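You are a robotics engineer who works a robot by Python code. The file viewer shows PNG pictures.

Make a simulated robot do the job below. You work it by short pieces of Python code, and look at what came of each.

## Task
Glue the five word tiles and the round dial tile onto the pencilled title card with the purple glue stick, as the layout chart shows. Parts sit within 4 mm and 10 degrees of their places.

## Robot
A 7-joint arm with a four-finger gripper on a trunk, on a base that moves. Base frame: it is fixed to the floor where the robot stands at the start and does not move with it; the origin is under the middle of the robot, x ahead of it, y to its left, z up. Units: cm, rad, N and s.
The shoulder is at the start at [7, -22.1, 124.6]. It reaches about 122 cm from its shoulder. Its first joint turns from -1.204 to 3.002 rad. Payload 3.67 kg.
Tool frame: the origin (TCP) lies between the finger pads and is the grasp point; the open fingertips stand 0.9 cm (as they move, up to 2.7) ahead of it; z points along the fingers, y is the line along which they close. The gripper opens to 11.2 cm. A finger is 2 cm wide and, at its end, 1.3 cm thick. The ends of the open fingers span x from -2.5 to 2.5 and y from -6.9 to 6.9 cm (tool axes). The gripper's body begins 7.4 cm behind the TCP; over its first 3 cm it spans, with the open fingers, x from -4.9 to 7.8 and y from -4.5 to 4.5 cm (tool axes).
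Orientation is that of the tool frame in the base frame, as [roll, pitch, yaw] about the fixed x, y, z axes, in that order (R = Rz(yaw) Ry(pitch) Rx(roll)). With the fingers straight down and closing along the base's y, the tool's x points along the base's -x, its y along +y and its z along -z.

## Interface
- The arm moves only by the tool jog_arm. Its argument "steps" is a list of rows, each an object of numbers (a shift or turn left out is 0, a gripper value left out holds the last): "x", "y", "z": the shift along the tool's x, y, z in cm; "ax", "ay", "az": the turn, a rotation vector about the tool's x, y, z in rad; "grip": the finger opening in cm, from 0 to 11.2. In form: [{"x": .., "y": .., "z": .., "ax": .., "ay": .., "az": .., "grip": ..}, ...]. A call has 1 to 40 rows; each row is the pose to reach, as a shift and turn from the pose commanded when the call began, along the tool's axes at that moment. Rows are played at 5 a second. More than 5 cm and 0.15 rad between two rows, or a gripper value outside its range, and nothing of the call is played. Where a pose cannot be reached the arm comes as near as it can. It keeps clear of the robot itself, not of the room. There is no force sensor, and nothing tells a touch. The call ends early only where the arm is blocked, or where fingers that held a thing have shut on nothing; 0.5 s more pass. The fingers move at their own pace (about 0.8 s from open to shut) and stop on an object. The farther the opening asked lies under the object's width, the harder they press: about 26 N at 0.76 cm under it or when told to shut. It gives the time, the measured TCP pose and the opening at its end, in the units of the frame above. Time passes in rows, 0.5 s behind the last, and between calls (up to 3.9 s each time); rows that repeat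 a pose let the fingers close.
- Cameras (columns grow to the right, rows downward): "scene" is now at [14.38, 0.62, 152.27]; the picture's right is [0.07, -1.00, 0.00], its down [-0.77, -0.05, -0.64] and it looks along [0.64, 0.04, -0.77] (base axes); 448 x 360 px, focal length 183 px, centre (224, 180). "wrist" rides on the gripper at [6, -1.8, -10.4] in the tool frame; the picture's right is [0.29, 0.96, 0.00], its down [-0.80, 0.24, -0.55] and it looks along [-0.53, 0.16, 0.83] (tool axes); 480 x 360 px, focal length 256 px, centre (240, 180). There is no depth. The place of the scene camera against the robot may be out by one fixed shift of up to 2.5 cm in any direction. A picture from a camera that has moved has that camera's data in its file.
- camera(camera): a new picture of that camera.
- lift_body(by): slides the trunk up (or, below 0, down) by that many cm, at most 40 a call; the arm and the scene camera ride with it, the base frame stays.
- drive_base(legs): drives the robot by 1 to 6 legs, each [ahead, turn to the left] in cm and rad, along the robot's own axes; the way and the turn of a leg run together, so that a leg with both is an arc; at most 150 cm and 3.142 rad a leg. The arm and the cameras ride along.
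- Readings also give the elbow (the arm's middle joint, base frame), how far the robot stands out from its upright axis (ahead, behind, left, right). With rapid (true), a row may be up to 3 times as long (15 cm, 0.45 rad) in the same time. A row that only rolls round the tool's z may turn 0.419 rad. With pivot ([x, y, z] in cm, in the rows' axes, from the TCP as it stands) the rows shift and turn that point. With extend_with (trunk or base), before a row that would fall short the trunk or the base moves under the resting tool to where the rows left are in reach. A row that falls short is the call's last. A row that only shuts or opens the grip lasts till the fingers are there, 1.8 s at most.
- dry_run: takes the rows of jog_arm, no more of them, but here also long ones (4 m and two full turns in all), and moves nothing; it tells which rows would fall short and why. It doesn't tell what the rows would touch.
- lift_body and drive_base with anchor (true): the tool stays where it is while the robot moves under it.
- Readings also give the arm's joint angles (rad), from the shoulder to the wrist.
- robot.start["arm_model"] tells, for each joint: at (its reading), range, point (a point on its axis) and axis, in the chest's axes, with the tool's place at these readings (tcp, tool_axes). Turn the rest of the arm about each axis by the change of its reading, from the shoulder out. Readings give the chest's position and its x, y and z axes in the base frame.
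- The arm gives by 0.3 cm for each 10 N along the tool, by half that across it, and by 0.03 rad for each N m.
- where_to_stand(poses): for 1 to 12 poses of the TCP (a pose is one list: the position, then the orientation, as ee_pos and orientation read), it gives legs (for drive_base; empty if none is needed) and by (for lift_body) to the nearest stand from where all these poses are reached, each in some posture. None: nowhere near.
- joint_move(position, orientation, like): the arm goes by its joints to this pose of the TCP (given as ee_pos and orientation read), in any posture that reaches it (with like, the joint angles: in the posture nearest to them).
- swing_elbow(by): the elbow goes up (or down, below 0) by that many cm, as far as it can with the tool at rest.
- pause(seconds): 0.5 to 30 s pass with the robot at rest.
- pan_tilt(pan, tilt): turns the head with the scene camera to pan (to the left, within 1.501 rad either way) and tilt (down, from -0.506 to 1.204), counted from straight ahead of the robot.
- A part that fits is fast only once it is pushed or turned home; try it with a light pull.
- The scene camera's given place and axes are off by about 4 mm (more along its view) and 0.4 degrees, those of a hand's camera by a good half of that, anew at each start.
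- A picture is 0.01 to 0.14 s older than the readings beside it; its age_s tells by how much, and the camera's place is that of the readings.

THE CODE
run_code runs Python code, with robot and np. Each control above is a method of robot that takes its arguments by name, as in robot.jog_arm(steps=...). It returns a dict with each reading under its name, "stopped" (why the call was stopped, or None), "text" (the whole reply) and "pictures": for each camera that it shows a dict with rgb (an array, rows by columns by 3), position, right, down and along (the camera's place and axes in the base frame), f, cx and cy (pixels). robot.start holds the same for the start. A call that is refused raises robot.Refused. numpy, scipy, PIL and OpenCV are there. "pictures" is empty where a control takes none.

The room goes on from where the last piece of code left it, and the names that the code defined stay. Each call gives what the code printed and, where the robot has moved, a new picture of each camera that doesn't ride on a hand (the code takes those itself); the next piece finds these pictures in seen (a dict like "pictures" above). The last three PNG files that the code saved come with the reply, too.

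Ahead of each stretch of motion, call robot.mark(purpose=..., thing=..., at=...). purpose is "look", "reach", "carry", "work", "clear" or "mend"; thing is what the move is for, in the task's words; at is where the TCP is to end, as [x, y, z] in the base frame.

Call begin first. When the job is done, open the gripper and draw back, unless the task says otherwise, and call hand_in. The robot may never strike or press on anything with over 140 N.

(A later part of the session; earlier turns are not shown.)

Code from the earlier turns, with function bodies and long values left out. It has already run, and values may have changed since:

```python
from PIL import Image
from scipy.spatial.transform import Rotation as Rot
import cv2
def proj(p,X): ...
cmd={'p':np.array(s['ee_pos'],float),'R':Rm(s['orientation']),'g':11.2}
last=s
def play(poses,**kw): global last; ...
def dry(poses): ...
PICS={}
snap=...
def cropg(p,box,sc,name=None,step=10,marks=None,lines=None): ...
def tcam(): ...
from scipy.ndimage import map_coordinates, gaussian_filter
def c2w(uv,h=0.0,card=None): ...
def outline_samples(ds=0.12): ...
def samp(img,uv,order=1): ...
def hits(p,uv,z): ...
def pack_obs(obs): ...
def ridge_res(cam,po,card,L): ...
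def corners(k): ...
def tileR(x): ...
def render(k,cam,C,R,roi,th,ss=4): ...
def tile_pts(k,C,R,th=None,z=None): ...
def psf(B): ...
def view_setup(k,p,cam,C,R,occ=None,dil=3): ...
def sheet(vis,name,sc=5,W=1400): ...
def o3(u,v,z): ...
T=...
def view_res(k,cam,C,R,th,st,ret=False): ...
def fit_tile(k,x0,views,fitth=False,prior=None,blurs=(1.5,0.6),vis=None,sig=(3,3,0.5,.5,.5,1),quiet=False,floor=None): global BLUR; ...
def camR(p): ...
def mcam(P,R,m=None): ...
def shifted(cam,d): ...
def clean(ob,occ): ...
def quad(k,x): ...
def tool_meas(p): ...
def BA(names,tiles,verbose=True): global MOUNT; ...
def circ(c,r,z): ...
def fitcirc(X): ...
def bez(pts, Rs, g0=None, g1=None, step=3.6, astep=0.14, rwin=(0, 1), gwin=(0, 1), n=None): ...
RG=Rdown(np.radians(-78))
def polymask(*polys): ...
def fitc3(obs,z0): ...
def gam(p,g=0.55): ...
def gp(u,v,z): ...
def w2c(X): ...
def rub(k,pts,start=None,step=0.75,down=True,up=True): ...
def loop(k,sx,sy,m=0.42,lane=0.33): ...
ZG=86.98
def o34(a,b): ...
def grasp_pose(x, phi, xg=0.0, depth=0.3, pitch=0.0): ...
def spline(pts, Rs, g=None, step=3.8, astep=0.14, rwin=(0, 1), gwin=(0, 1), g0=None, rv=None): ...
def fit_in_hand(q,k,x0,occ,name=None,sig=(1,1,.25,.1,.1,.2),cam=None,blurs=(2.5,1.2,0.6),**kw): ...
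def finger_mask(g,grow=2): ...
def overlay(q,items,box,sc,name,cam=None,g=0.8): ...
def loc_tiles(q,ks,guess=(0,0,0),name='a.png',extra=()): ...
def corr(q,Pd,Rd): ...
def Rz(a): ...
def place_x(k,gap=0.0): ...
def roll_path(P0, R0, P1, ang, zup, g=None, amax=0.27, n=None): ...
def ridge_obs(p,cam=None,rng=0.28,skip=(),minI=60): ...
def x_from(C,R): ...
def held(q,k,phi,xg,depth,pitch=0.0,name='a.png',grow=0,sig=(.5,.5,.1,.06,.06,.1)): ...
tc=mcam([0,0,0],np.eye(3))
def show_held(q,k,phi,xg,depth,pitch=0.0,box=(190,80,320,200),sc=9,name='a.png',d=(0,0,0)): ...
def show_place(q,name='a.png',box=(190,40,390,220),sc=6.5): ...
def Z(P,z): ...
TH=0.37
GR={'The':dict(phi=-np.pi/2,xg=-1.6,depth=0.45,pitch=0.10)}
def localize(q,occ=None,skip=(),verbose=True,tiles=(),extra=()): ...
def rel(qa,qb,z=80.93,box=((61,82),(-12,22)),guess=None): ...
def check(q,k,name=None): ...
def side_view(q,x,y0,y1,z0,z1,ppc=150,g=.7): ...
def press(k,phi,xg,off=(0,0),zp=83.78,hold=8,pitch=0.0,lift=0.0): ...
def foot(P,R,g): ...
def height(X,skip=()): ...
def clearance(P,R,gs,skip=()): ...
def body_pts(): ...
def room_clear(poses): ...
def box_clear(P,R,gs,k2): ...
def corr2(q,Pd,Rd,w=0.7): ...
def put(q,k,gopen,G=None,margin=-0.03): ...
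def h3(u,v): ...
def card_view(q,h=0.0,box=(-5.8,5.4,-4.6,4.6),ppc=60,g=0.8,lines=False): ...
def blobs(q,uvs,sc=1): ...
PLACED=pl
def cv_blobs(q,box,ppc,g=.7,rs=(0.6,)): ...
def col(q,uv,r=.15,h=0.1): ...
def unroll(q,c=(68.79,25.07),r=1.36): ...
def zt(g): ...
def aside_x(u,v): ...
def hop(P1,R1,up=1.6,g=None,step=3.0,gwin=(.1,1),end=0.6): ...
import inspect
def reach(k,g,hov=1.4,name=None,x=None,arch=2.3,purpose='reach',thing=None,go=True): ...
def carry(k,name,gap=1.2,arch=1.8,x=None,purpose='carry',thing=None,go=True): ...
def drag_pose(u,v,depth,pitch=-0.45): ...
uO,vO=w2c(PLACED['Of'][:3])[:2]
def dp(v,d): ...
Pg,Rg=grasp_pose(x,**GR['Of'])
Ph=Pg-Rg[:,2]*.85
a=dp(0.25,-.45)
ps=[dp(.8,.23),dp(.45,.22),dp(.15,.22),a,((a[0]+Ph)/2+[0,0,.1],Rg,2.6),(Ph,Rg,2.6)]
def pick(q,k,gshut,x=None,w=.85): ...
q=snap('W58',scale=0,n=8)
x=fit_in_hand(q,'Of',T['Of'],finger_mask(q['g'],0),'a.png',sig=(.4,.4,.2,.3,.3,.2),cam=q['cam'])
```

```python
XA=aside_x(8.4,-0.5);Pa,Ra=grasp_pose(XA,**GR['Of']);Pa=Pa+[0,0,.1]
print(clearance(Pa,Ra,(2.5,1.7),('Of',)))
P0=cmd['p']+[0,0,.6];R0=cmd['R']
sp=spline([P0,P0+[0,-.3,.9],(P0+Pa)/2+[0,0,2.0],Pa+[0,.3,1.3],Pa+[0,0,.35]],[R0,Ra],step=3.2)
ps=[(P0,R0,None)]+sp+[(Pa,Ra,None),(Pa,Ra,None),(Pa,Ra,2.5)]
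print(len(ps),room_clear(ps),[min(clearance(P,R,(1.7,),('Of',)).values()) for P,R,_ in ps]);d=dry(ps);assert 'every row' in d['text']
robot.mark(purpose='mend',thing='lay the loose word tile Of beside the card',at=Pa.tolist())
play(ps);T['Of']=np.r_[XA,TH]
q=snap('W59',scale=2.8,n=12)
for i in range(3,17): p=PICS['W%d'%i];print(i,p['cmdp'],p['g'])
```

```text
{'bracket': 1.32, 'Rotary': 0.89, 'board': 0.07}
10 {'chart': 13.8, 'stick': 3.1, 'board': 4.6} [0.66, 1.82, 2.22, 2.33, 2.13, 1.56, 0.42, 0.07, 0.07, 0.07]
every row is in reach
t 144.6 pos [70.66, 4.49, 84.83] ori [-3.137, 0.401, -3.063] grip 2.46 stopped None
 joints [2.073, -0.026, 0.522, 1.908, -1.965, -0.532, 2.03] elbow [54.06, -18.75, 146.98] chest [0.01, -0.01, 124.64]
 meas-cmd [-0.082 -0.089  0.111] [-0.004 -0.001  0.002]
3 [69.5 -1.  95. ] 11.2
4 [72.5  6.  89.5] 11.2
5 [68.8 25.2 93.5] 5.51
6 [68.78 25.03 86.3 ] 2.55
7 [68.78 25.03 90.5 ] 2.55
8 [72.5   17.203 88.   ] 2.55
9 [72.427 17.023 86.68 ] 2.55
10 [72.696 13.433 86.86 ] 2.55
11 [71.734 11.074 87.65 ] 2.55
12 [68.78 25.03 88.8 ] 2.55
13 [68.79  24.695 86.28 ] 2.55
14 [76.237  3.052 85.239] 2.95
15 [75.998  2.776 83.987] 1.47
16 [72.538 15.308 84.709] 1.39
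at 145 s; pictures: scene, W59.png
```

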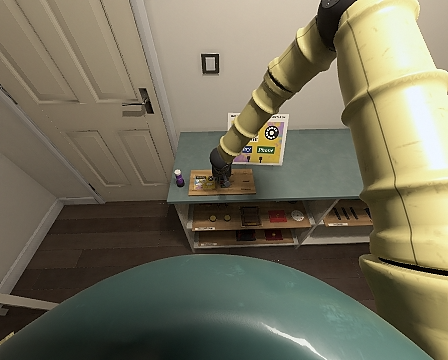

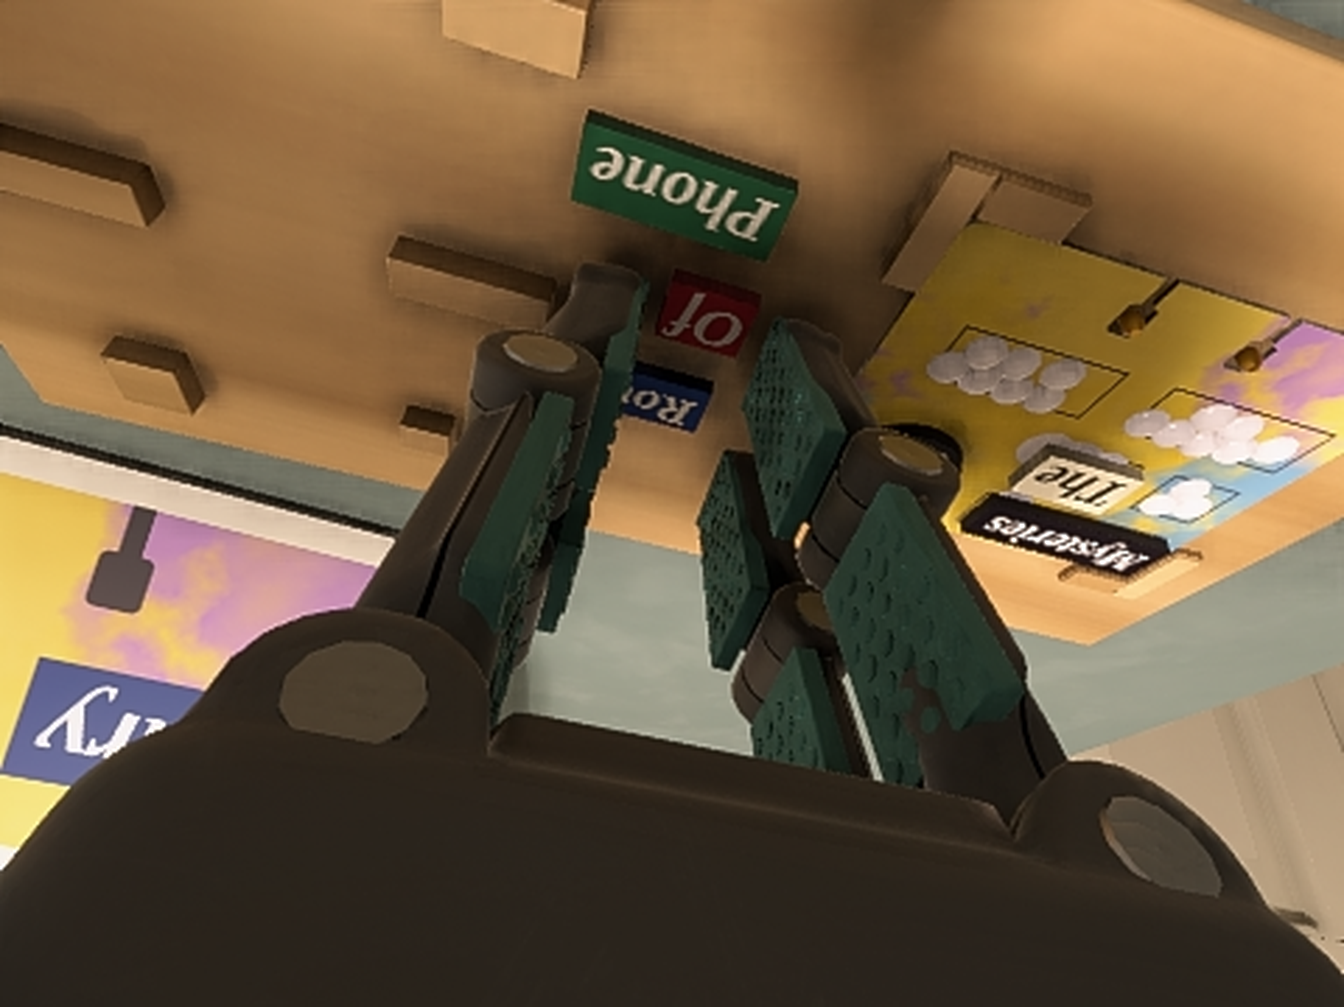

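```python
def mont(ns,name,g=.75,box=None,size=(720,540),cols=2):
    ims=[np.array(Image.fromarray(gam(PICS[n],g)['rgb']).crop(box or (0,0,480,360)).resize(size,Image.LANCZOS)) for n in ns]
    Image.fromarray(np.vstack([np.hstack(ims[i:i+cols]) for i in range(0,len(ims),cols)])).save(name)
mont(['W5','W7','W8','W9'],'a.png');mont(['W10','W11','W12','W13'],'b.png')
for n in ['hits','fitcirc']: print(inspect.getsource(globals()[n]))
localize(q,tiles=('The','Mysteries'))
for k in ('Of','Phone','Rotary'):
    x=fit_in_hand(q,k,T[k],finger_mask(q['g'],0),None,sig=(.4,.4,.01,.01,.01,.2),cam=q['cam']);print(w2c(x[:3]))
    if k!='Rotary': T[k]=x;T[k][3:5]=0
p=PICS['W54'];localize(p,tiles=('The','Mysteries','Dial'),skip=('Of',))
for k in ('Phone','Rotary'):
    x=fit_in_hand(p,k,T[k],finger_mask(p['g'],0),None,sig=(.4,.4,.01,.01,.01,.2),cam=p['cam']);print(w2c(x[:3]))
T['Rotary']=x;T['Rotary'][3:5]=0
```

```text
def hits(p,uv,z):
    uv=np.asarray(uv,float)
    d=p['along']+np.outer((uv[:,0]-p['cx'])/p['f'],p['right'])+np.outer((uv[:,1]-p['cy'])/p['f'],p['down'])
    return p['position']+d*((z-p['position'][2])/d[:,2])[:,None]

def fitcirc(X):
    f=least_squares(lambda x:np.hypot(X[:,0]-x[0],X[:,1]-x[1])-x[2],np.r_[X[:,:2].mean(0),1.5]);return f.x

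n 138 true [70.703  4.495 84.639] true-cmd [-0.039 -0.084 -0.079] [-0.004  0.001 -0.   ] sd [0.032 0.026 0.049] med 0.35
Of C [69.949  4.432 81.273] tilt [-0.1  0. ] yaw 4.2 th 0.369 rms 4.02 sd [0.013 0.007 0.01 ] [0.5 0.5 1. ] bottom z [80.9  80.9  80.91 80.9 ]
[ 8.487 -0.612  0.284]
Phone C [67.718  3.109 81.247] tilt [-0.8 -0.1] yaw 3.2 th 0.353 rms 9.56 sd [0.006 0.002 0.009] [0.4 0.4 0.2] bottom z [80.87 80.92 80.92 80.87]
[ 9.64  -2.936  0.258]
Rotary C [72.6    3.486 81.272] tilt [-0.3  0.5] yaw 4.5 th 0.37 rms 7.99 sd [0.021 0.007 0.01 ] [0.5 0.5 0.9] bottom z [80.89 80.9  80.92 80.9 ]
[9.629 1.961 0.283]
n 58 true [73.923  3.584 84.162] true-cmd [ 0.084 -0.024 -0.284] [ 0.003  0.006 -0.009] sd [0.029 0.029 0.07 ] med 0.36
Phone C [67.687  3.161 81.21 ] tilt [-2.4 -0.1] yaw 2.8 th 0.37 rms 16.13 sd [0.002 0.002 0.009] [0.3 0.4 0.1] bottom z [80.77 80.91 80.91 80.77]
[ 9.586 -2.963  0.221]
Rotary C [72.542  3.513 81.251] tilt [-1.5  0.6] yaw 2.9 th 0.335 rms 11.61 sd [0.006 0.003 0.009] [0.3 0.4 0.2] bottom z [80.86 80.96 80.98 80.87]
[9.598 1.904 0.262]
at 145 s; pictures: a.png, b.png
```

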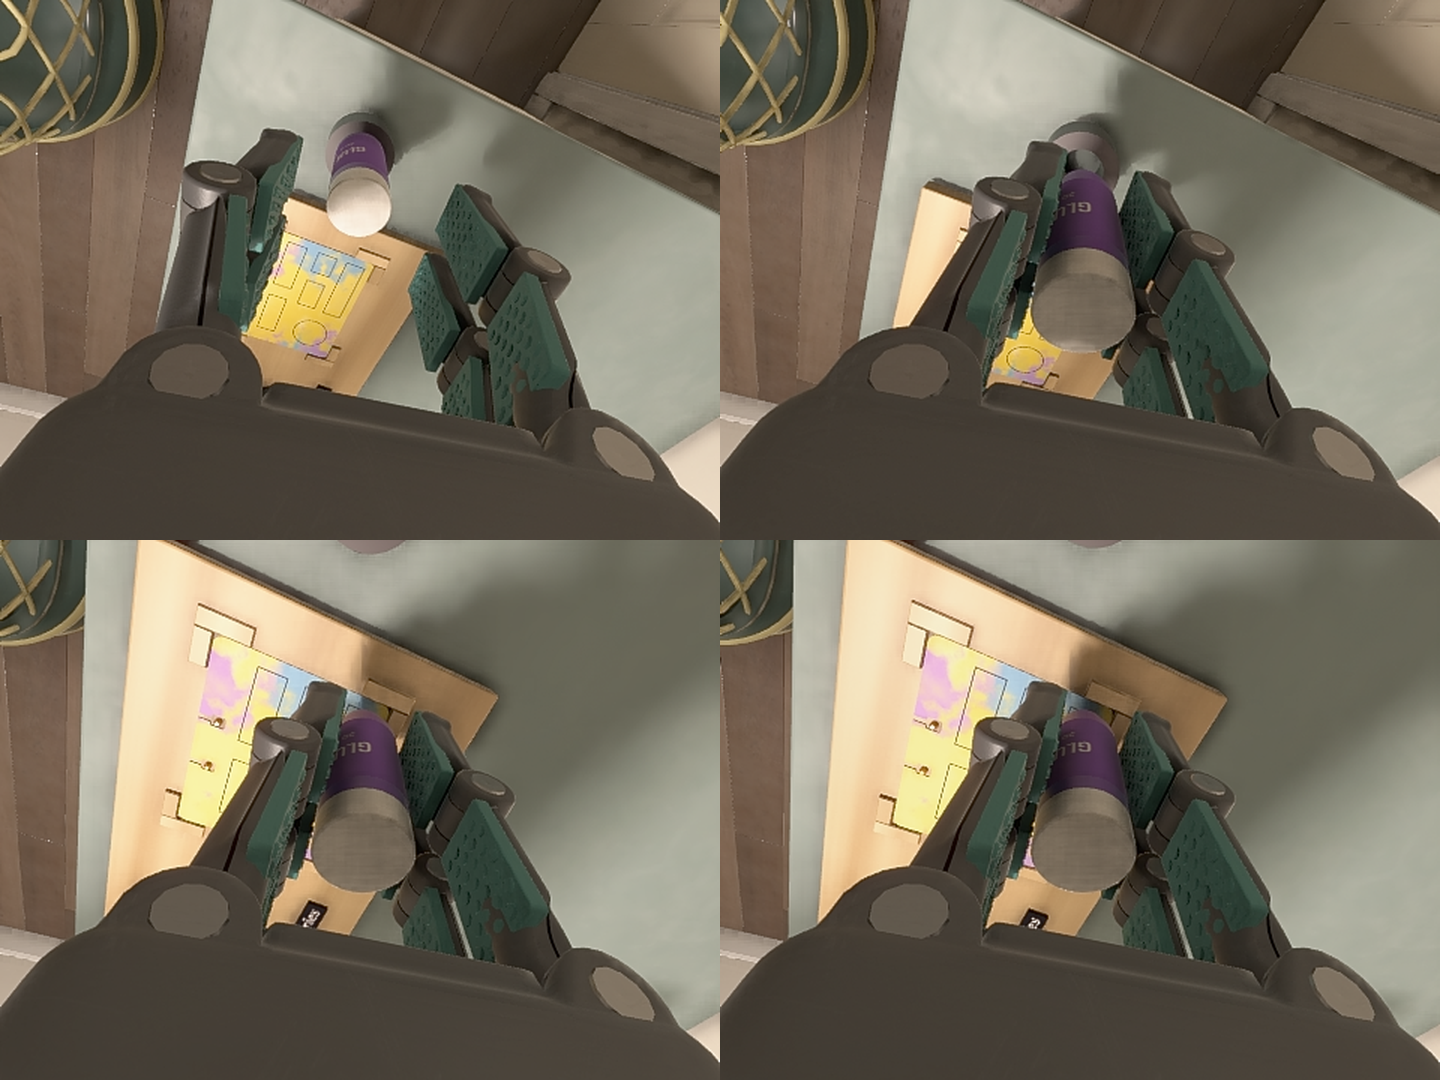

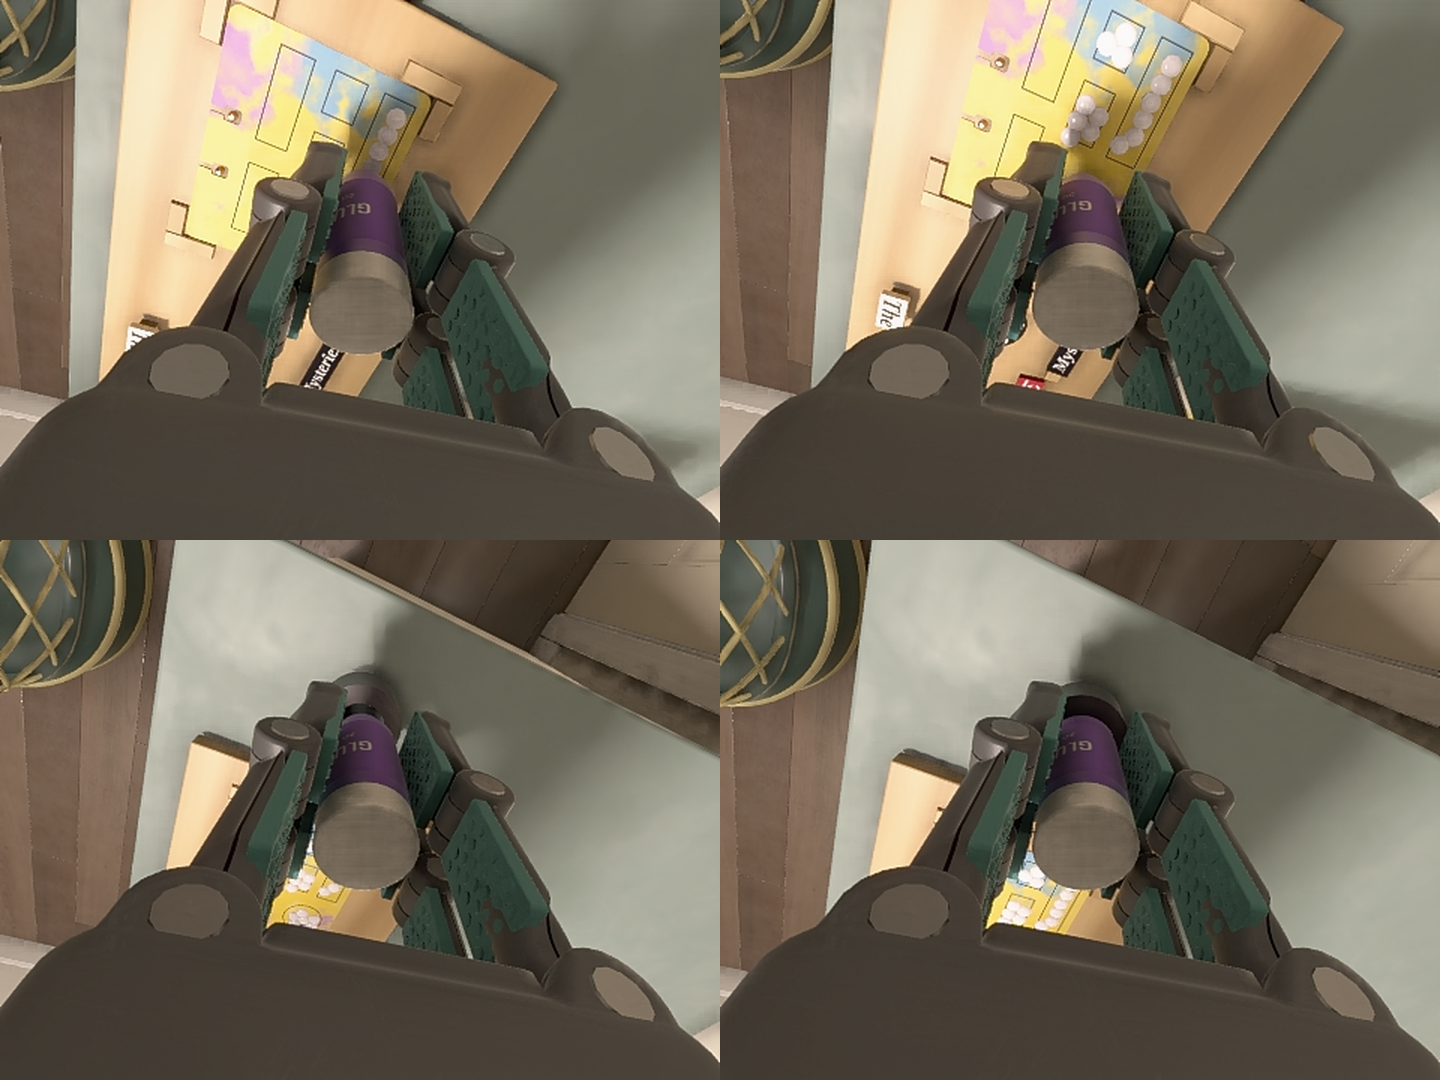

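```python
T['Rotary']=np.r_[aside_x(9.62,1.95),TH];T['Phone']=np.r_[aside_x(9.65,-2.96),TH];T['Phone'][5]=np.radians(3.6)
for i in range(14,46):
    p=PICS['W%d'%i];R=p['cmdR']
    low=min((p['cmdp']+R@[sx*2.5,0,2.75])[2] for sx in (1,-1))
    print(i,p['cmdp'],p['g'],'pitch',round(float(np.arcsin(R[2,0])),2),'meas-cmd',p['ee']-p['cmdp'],'low-top',round(low-81.36,2), [k for k in p if 't'==k or 'time' in k])
print([k for k in PICS['W20']])
```

```text
14 [76.237  3.052 85.239] 2.95 pitch -0.14 meas-cmd [ 0.053  0.048 -0.049] low-top 0.8 []
15 [75.998  2.776 83.987] 1.47 pitch -0.15 meas-cmd [0.192 0.054 0.053] low-top -0.47 []
16 [72.538 15.308 84.709] 1.39 pitch 0.0 meas-cmd [-0.028  0.082 -0.069] low-top 0.6 []
17 [72.502 15.486 83.794] 2.19 pitch -0.01 meas-cmd [-0.052 -0.046  0.306] low-top -0.35 []
18 [72.502 15.486 83.82 ] 0.01 pitch -0.01 meas-cmd [-0.052  0.184  0.39 ] low-top -0.31 []
19 [64.882 -0.044 85.806] 3.81 pitch 0.1 meas-cmd [ 0.048 -0.006 -0.166] low-top 1.46 []
20 [64.748 -0.029 84.719] 2.39 pitch 0.1 meas-cmd [0.162 0.079 0.021] low-top 0.38 []
21 [69.335 13.855 85.134] 2.39 pitch 0.1 meas-cmd [-0.065  0.175 -0.074] low-top 0.79 []
22 [69.434 13.726 84.048] 2.95 pitch 0.1 meas-cmd [ 0.006 -0.026  0.282] low-top -0.3 []
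23 [69.21  13.836 83.78 ] 0.0 pitch 0.0 meas-cmd [-0.06   0.004  0.29 ] low-top -0.33 []
24 [72.767  2.156 86.039] 4.24 pitch 0.61 meas-cmd [-0.117  0.224 -0.049] low-top 0.99 []
25 [71.955  1.741 84.99 ] 2.68 pitch 0.62 meas-cmd [-0.105  0.109  0.07 ] low-top -0.06 []
26 [71.531 11.355 85.465] 2.68 pitch 0.19 meas-cmd [0.079 0.045 0.055] low-top 0.93 []
27 [71.361 11.365 84.488] 3.33 pitch 0.19 meas-cmd [-0.061 -0.025 -0.078] low-top -0.04 []
28 [72.38   9.899 83.8  ] 0.0 pitch 0.0 meas-cmd [-0.11  -0.049  0.41 ] low-top -0.31 []
29 [75.519 -3.052 85.807] 3.01 pitch -0.35 meas-cmd [ 0.101 -0.068  0.083] low-top 1.01 []
30 [75.495 -3.121 84.583] 1.73 pitch -0.42 meas-cmd [-0.025  0.101  0.137] low-top -0.3 []
31 [70.891 16.838 86.075] 1.73 pitch -0.42 meas-cmd [-0.091  0.032  0.205] low-top 1.19 []
32 [70.814 16.734 85.012] 2.33 pitch -0.42 meas-cmd [-0.014  0.066  0.088] low-top 0.12 []
33 [71.496 16.811 84.581] 0.0 pitch -0.42 meas-cmd [-0.006 -0.001  0.419] low-top -0.31 []
34 [69.121 -5.062 85.724] 5.19 pitch -0.86 meas-cmd [0.269 0.042 0.076] low-top 0.67 []
35 [70.195 -5.155 85.007] 3.82 pitch -0.86 meas-cmd [ 0.015  0.055 -0.027] low-top -0.04 []
36 [70.099 15.676 85.495] 3.82 pitch -0.06 meas-cmd [-0.039 -0.046  0.215] low-top 1.24 []
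37 [69.943 15.648 84.303] 4.42 pitch -0.08 meas-cmd [0.037 0.062 0.107] low-top -0.0 []
38 [70.031 15.7   84.228] 0.01 pitch -0.2 meas-cmd [-0.071  0.08   0.392] low-top -0.32 []
39 [74.214 -6.832 85.754] 4.92 pitch -0.88 meas-cmd [-0.084  0.002 -0.154] low-top 0.71 []
40 [75.514 -6.749 85.13 ] 3.55 pitch -0.87 meas-cmd [ 0.026 -0.011  0.01 ] low-top 0.09 []
41 [70.721 10.985 85.39 ] 3.55 pitch -0.02 meas-cmd [ 0.009  0.005 -0.07 ] low-top 1.23 []
42 [70.554 10.904 84.551] 4.13 pitch -0.05 meas-cmd [ 0.016 -0.004  0.049] low-top 0.32 []
43 [70.36  10.856 84.278] 0.01 pitch -0.2 meas-cmd [-0.01   0.044  0.362] low-top -0.27 []
44 [67.136 10.709 83.74 ] 0.01 pitch 0.0 meas-cmd [0.014 0.001 0.53 ] low-top -0.37 []
45 [69.598 15.739 85.3  ] 0.01 pitch 0.0 meas-cmd [ 0.012 -0.079  0.1  ] low-top 1.19 []
['position', 'right', 'down', 'along', 'f', 'cx', 'cy', 'age_s', 'rgb', 'rgbf', 'sd', 'ee', 'eo', 'cmdp', 'cmdR', 'g']
at 145 s; pictures: none, as the robot has not moved
```

```python
GP=np.array([68.78,25.03,86.3]);H=np.array([68.8,25.2,93.5])
P0=cmd['p']+[0,0,.9];R0=cmd['R']
ps=[(P0,R0,None)]+spline([P0,P0+[0,.4,2.5],[70,10,92.3],[69.2,19,94.6],H+[0,-1,.6],H],[R0,RG],g=5.5,gwin=(.12,1),rwin=(.03,.9),astep=.14,step=3.8)
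def stickclear(P,R,g):
    X=np.concatenate([foot(P,R,a) for a in (2.5,g)]);return np.hypot(np.clip(np.hypot(X[:,0]-68.8,X[:,1]-25.1)-1.4,0,None),np.clip(X[:,2]-89.1,0,None)).min().round(1)
print(len(ps),room_clear(ps),[stickclear(P,R,5.5) for P,R,_ in ps]);d=dry(ps+[(GP,RG,None)]);assert 'every row' in d['text']
robot.mark(purpose='mend',thing='take the purple glue stick again for the three loose tiles',at=GP.tolist())
play(ps);q=snap('W60',scale=0,n=12)
mont(['W5','W60'],'a.png',box=(160,60,310,250),size=(750,950))
```

```text
15 {'chart': 14.3, 'stick': 7.5, 'board': 5.5} [np.float64(15.1), np.float64(14.8), np.float64(13.3), np.float64(11.7), np.float64(10.1), np.float64(8.9), np.float64(7.8), np.float64(6.9), np.float64(6.0), np.float64(5.3), np.float64(4.6), np.float64(3.7), np.float64(2.6), np.float64(2.2), np.float64(1.4)]
every row is in reach
t 148.1 pos [68.79, 25.18, 93.59] ori [3.141, 0.002, 1.785] grip 5.56 stopped None
 joints [2.032, -0.188, 0.806, 1.494, -0.88, -0.873, 2.592] elbow [53.45, -9.54, 145.04] chest [0.0, -0.03, 124.59]
 meas-cmd [-0.01 -0.02  0.09] [-0.002 -0.001  0.005]
at 148 s; pictures: scene, a.png
```

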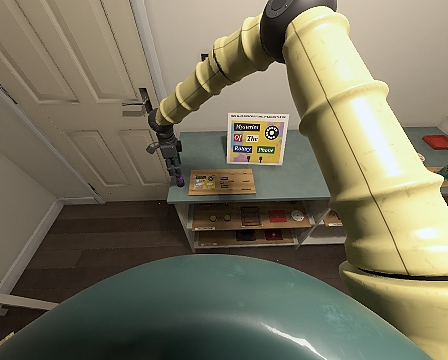

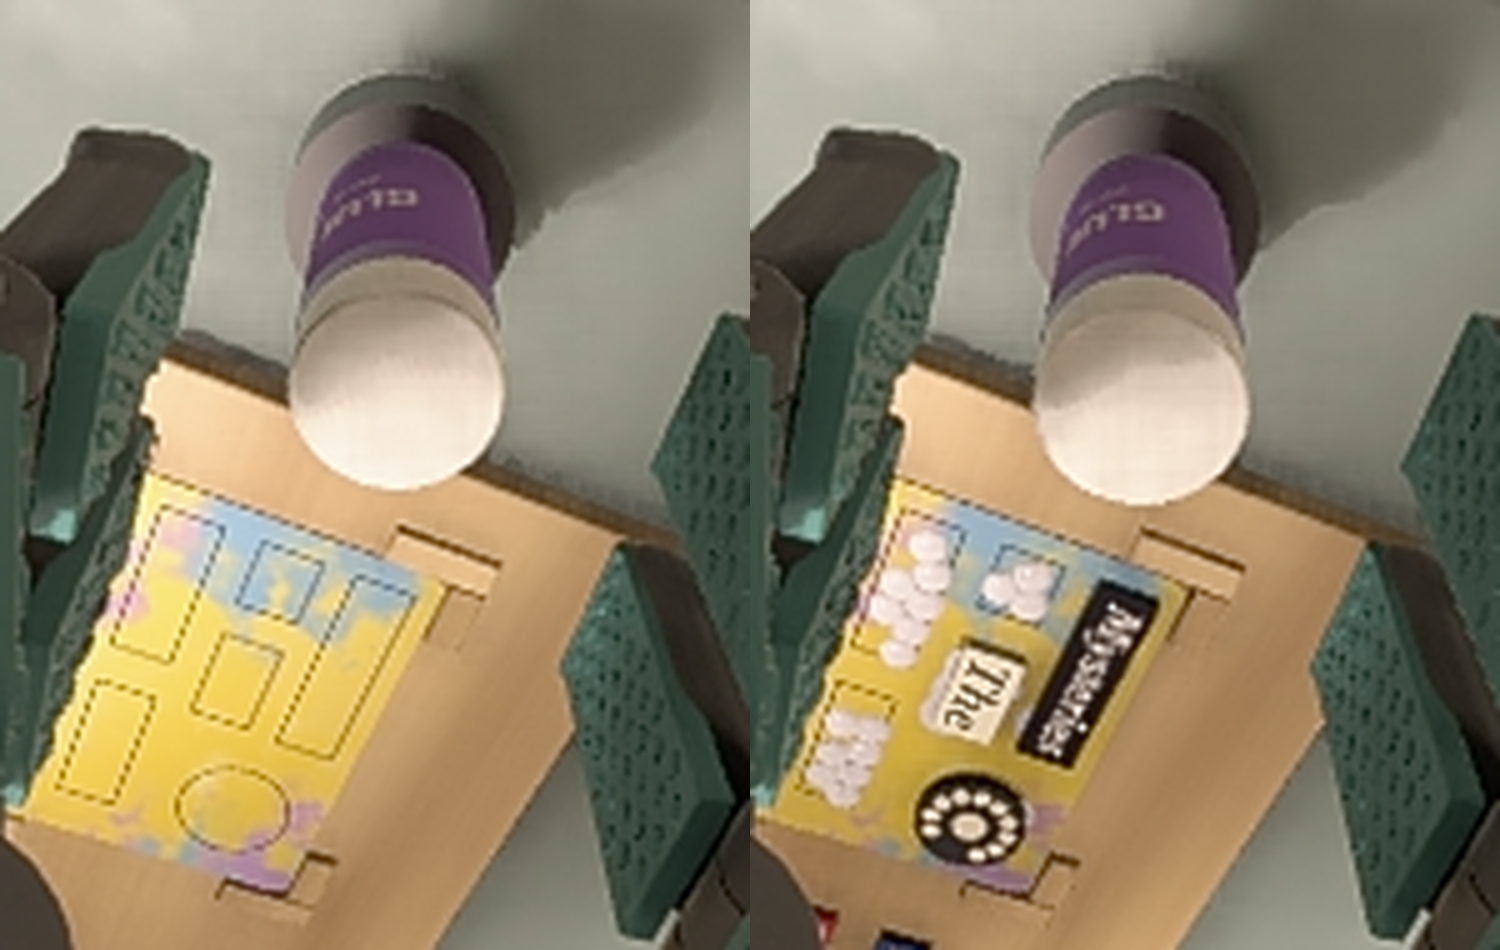

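```python
GP2=GP-RG[:,0]*.15
ps=[(Z(GP2,92),RG,5.0),(Z(GP2,89.6),RG,4.4),(Z(GP2,87.4),RG,4.2),(GP2,RG,4.2),(GP2,RG,4.2),(GP2,RG,1.7),(GP2,RG,1.7)]
play(ps);q=snap('W61',scale=0,n=12)
mont(['W6','W61'],'a.png',box=(160,60,310,250),size=(750,950))
```

```text
t 149.9 pos [68.85, 25.06, 86.19] ori [-3.14, 0.002, 1.785] grip 2.66 stopped None
 joints [1.939, -0.223, 0.747, 1.461, -0.927, -0.805, 2.611] elbow [54.73, -8.43, 139.99] chest [0.0, 0.0, 124.6]
 meas-cmd [ 0.039  0.177 -0.11 ] [-0.002  0.001  0.005]
at 150 s; pictures: scene, a.png
```

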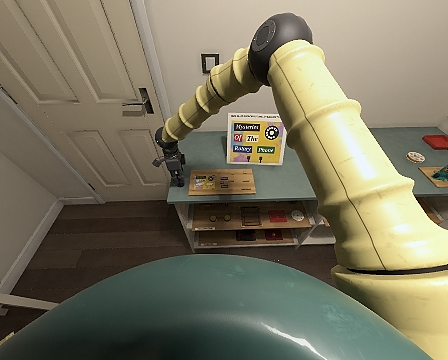

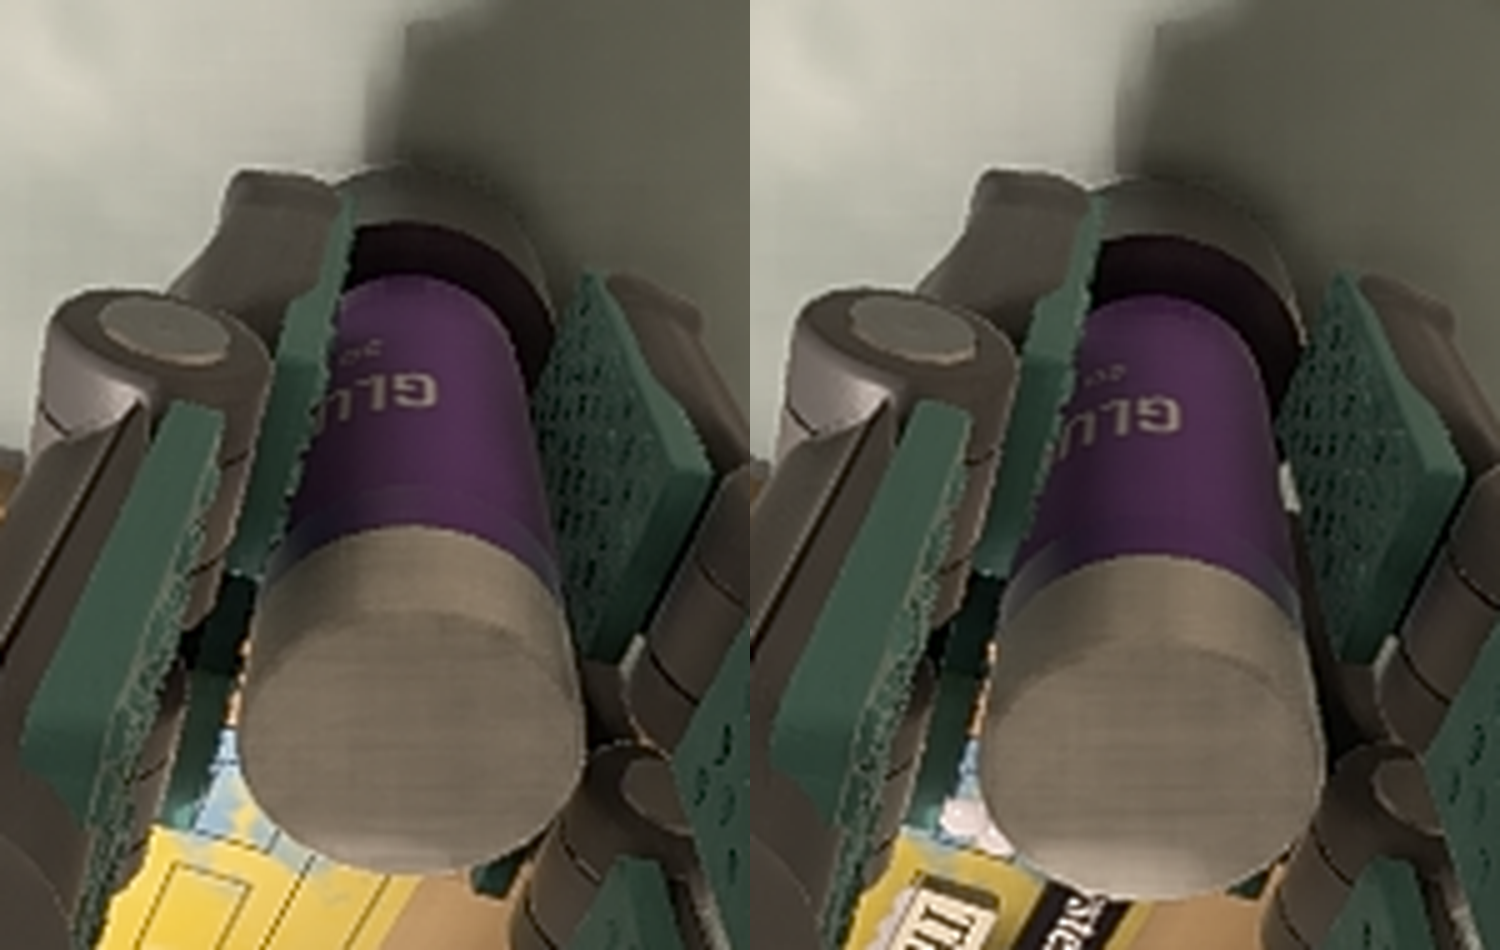

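```python
def circ(c,r,z,a=None,tilt=0.):
    a=np.linspace(0,2*np.pi,40,endpoint=False) if a is None else a
    X=np.c_[r*np.cos(a),r*np.sin(a),np.full(len(a),z)]@Rot.from_rotvec([0,tilt,0]).as_matrix().T
    return X+c
def edgepts(p,c,r,z,a,tilt=0.,rng=4):
    uv=proj(tc,circ(c,r,z,a,tilt));uv2=proj(tc,circ(c,r,z,a+.01,tilt));t=uv2-uv;t/=np.linalg.norm(t,axis=1)[:,None];n=np.c_[t[:,1],-t[:,0]]
    s=np.arange(-rng,rng+.01,.25);im=np.log(p['rgbf']+10).astype(np.float32);out=[]
    for u,nn in zip(uv,n):
        pr=np.stack([samp(np.ascontiguousarray(im[...,ch]),(u+s[:,None]*nn)[None])[0] for ch in range(3)],1)
        g=np.linalg.norm(gaussian_filter(pr,(2,0),order=(1,0),mode='nearest'),axis=1);i=g.argmax();w=np.clip(g-.6*g[i],0,None)*(abs(s-s[i])<1.5)
        out.append(u+nn*(w@s)/w.sum())
    return np.array(out)
ims=[]
for n in ('W6','W7','W61'):
    c=np.array([0.0,0,0]) if n!='W61' else np.array([-.27,0,0])
    cropg(gam(PICS[n],.6),(195,90,290,250),6,'t.png',step=20,lines=[proj(tc,circ(c,r,z)) for r,z in ((1.33,-2.8),(1.33,-1.3),(1.33,4.35),(1.0,6.15))]);ims.append(np.array(Image.open('t.png')))
Image.fromarray(np.hstack(ims)).save('t.png')
```

```text
at 150 s; pictures: t.png
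```

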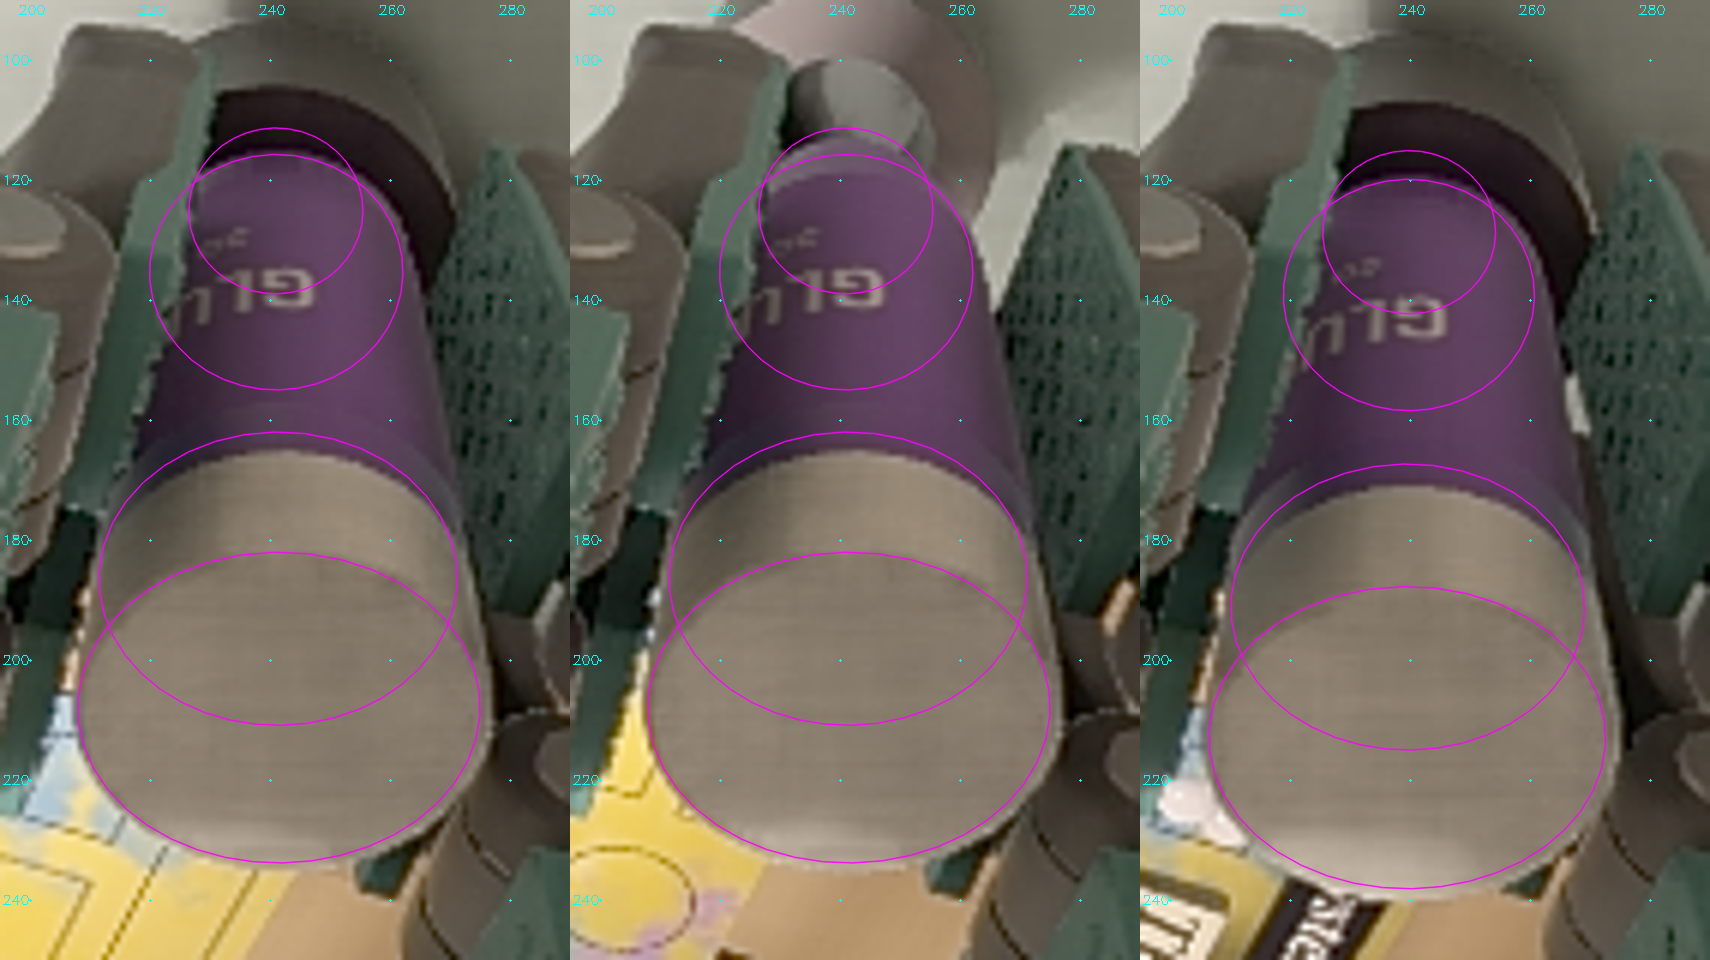

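```python
GOFF=np.array([-.08,0,0])+RG[:,0]*.27
Ph=gp(-4.42,.17,87.9)
ps=[(Z(GP2,87.2),RG,None),(Z(GP2,88.7),RG,None)]+spline([Z(GP2,88.7),Z(GP2,89.8)+[0,-.4,0],Z((GP2+Ph)/2,90.2),Ph+[0,.3,.9],Ph],[RG,RG],step=2.4)
print(len(ps),[p[0] for p in ps]);d=dry(ps);assert 'every row' in d['text']
robot.mark(purpose='mend',thing='carry the purple glue stick to the Of outline',at=gp(-4.42,.17,ZG).tolist())
play(ps);q=snap('W62',scale=2.8,n=12)
def stickmask(q,dx):
    m=finger_mask(q['g'],4).astype(np.uint8);uv=np.concatenate([proj(tc,circ(np.array([dx,0,0]),r,z)) for r,z in ((1.5,-2.8),(1.5,4.35),(1.2,6.15))])
    cv2.fillConvexPoly(m,cv2.convexHull(uv.astype(np.int32)),1);return m>0
localize(q,occ=stickmask(q,-.27));P,R=q['tool'];print('nib',w2c(P+R@[-.27,0,6.15]))
ims=[]
for n,dx in (('W8',0),('W62',-.27)):
    cropg(gam(PICS[n],.6),(195,90,290,250),6,'t.png',step=20,lines=[proj(tc,circ(np.array([dx,0,0]),r,z)) for r,z in ((1.33,-2.8),(1.33,-1.5),(1.33,4.35),(1.0,6.15))]);ims.append(np.array(Image.open('t.png')))
Image.fromarray(np.hstack(ims)).save('t.png')
```

```text
7 [array([68.811, 24.883, 87.2  ]), array([68.811, 24.883, 88.7  ]), array([68.816, 24.346, 89.859]), array([69.098, 22.155, 90.174]), array([69.396, 19.959, 89.987]), array([69.627, 18.029, 88.927]), array([69.63 , 17.626, 87.9  ])]
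every row is in reach
t 151.7 pos [69.53, 17.71, 87.87] ori [-3.14, 0.002, 1.785] grip 2.66 stopped None
 joints [1.995, -0.112, 0.714, 1.581, -0.949, -0.764, 2.581] elbow [54.94, -13.81, 143.3] chest [0.0, 0.02, 124.64]
 meas-cmd [-0.1    0.084 -0.03 ] [-0.002  0.001  0.005]
n 0 true [69.606 17.648 87.886] true-cmd [-0.024  0.022 -0.014] [-0.001  0.     0.002] sd [0.2  0.2  0.15] med 0.0
nib [-4.443  0.067  0.747]
at 152 s; pictures: scene, W62.png, t.png
```

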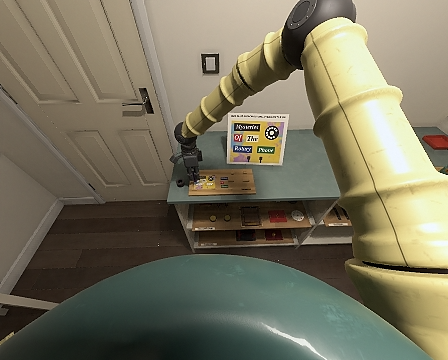

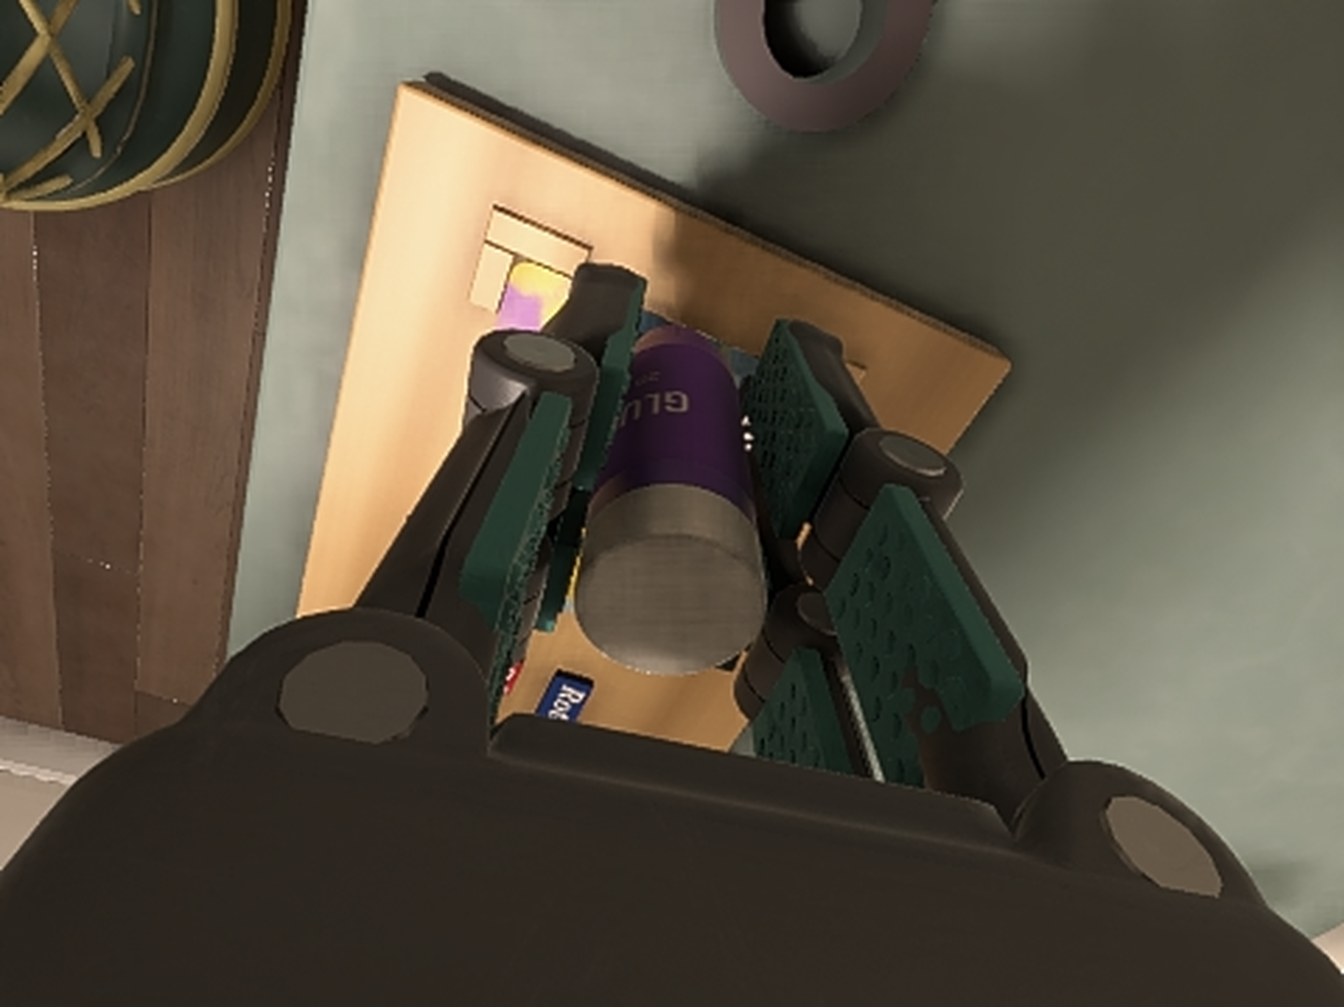

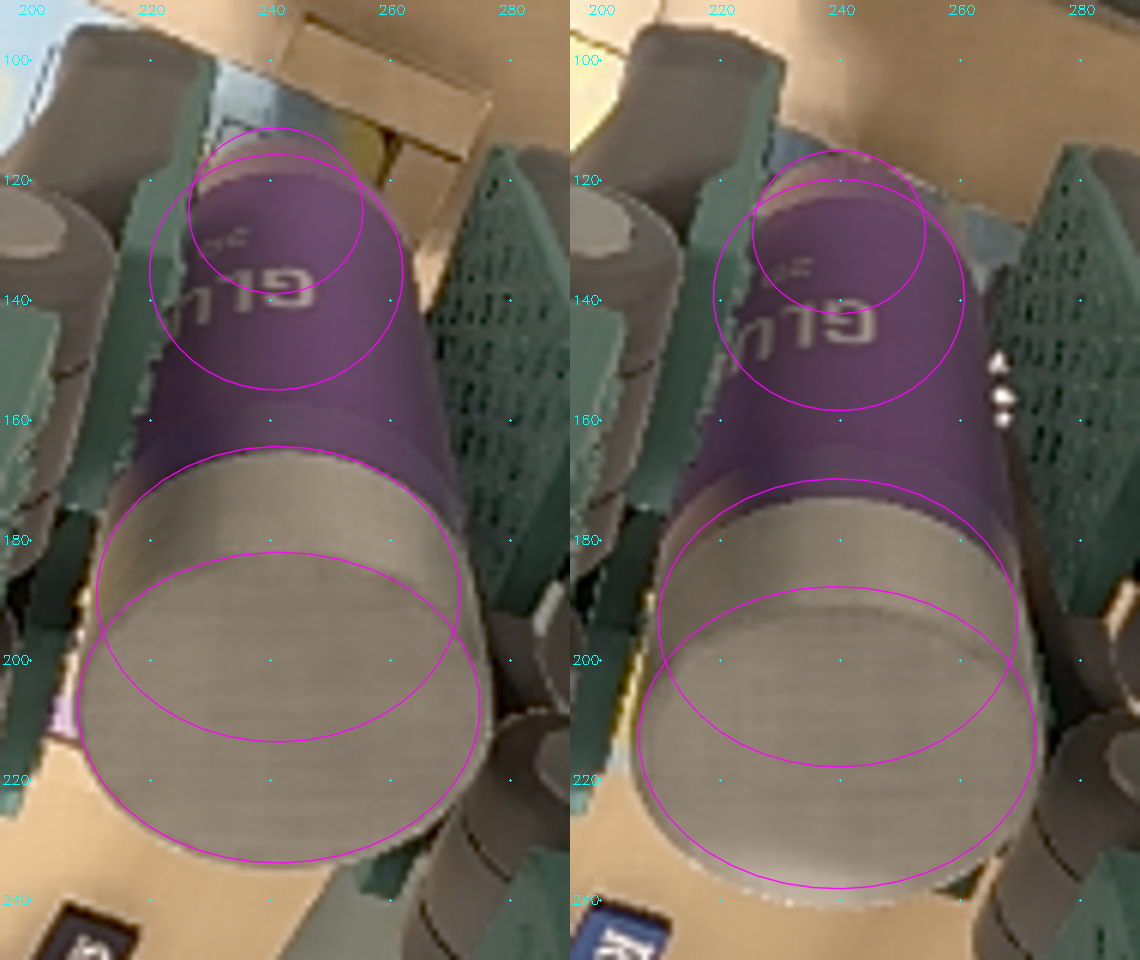

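```python
sv=dict(PLACED);PLACED.clear();p8=PICS['W8'];localize(p8,occ=stickmask(p8,0));PLACED.update(sv)
box=(-9,0,-9,9);A=card_view(p8,-.085,box,60,1.0);B=card_view(q,-.085,box,60,1.0)
def eg(im): g=gaussian_filter(np.log(im.astype(float).mean(2)+10),2);return np.clip(np.hypot(*np.gradient(g))*9000,0,255).astype(np.uint8)
Image.fromarray(np.hstack([A,B,np.dstack([eg(A),eg(B),eg(B)])])).save('a.png')
for nm,(u,v) in dict(c1=(-7.6,-7.4),c2=(-7.6,7.4),br=(-5.8,-4.6)).items():
    i,j=int((box[3]-v)*60),int((u-box[0])*60);t=eg(A)[i-40:i+40,j-40:j+40];r=cv2.matchTemplate(eg(B)[i-65:i+65,j-65:j+65],t,cv2.TM_CCOEFF_NORMED);a,b=np.unravel_index(r.argmax(),r.shape);print(nm,'seen shifted by du,dv',(b-25)/60,-(a-25)/60,r.max())
```

```text
n 27 true [72.675 16.71  88.049] true-cmd [ 0.175 -0.493  0.049] [-0.    -0.002 -0.001] sd [0.032 0.054 0.128] med 0.27
c1 seen shifted by du,dv -0.4166666666666667 -0.4166666666666667 0.30990663
c2 seen shifted by du,dv -0.4166666666666667 0.31666666666666665 0.58127064
br seen shifted by du,dv -0.4166666666666667 -0.05 0.5095844
at 152 s; pictures: a.png
```

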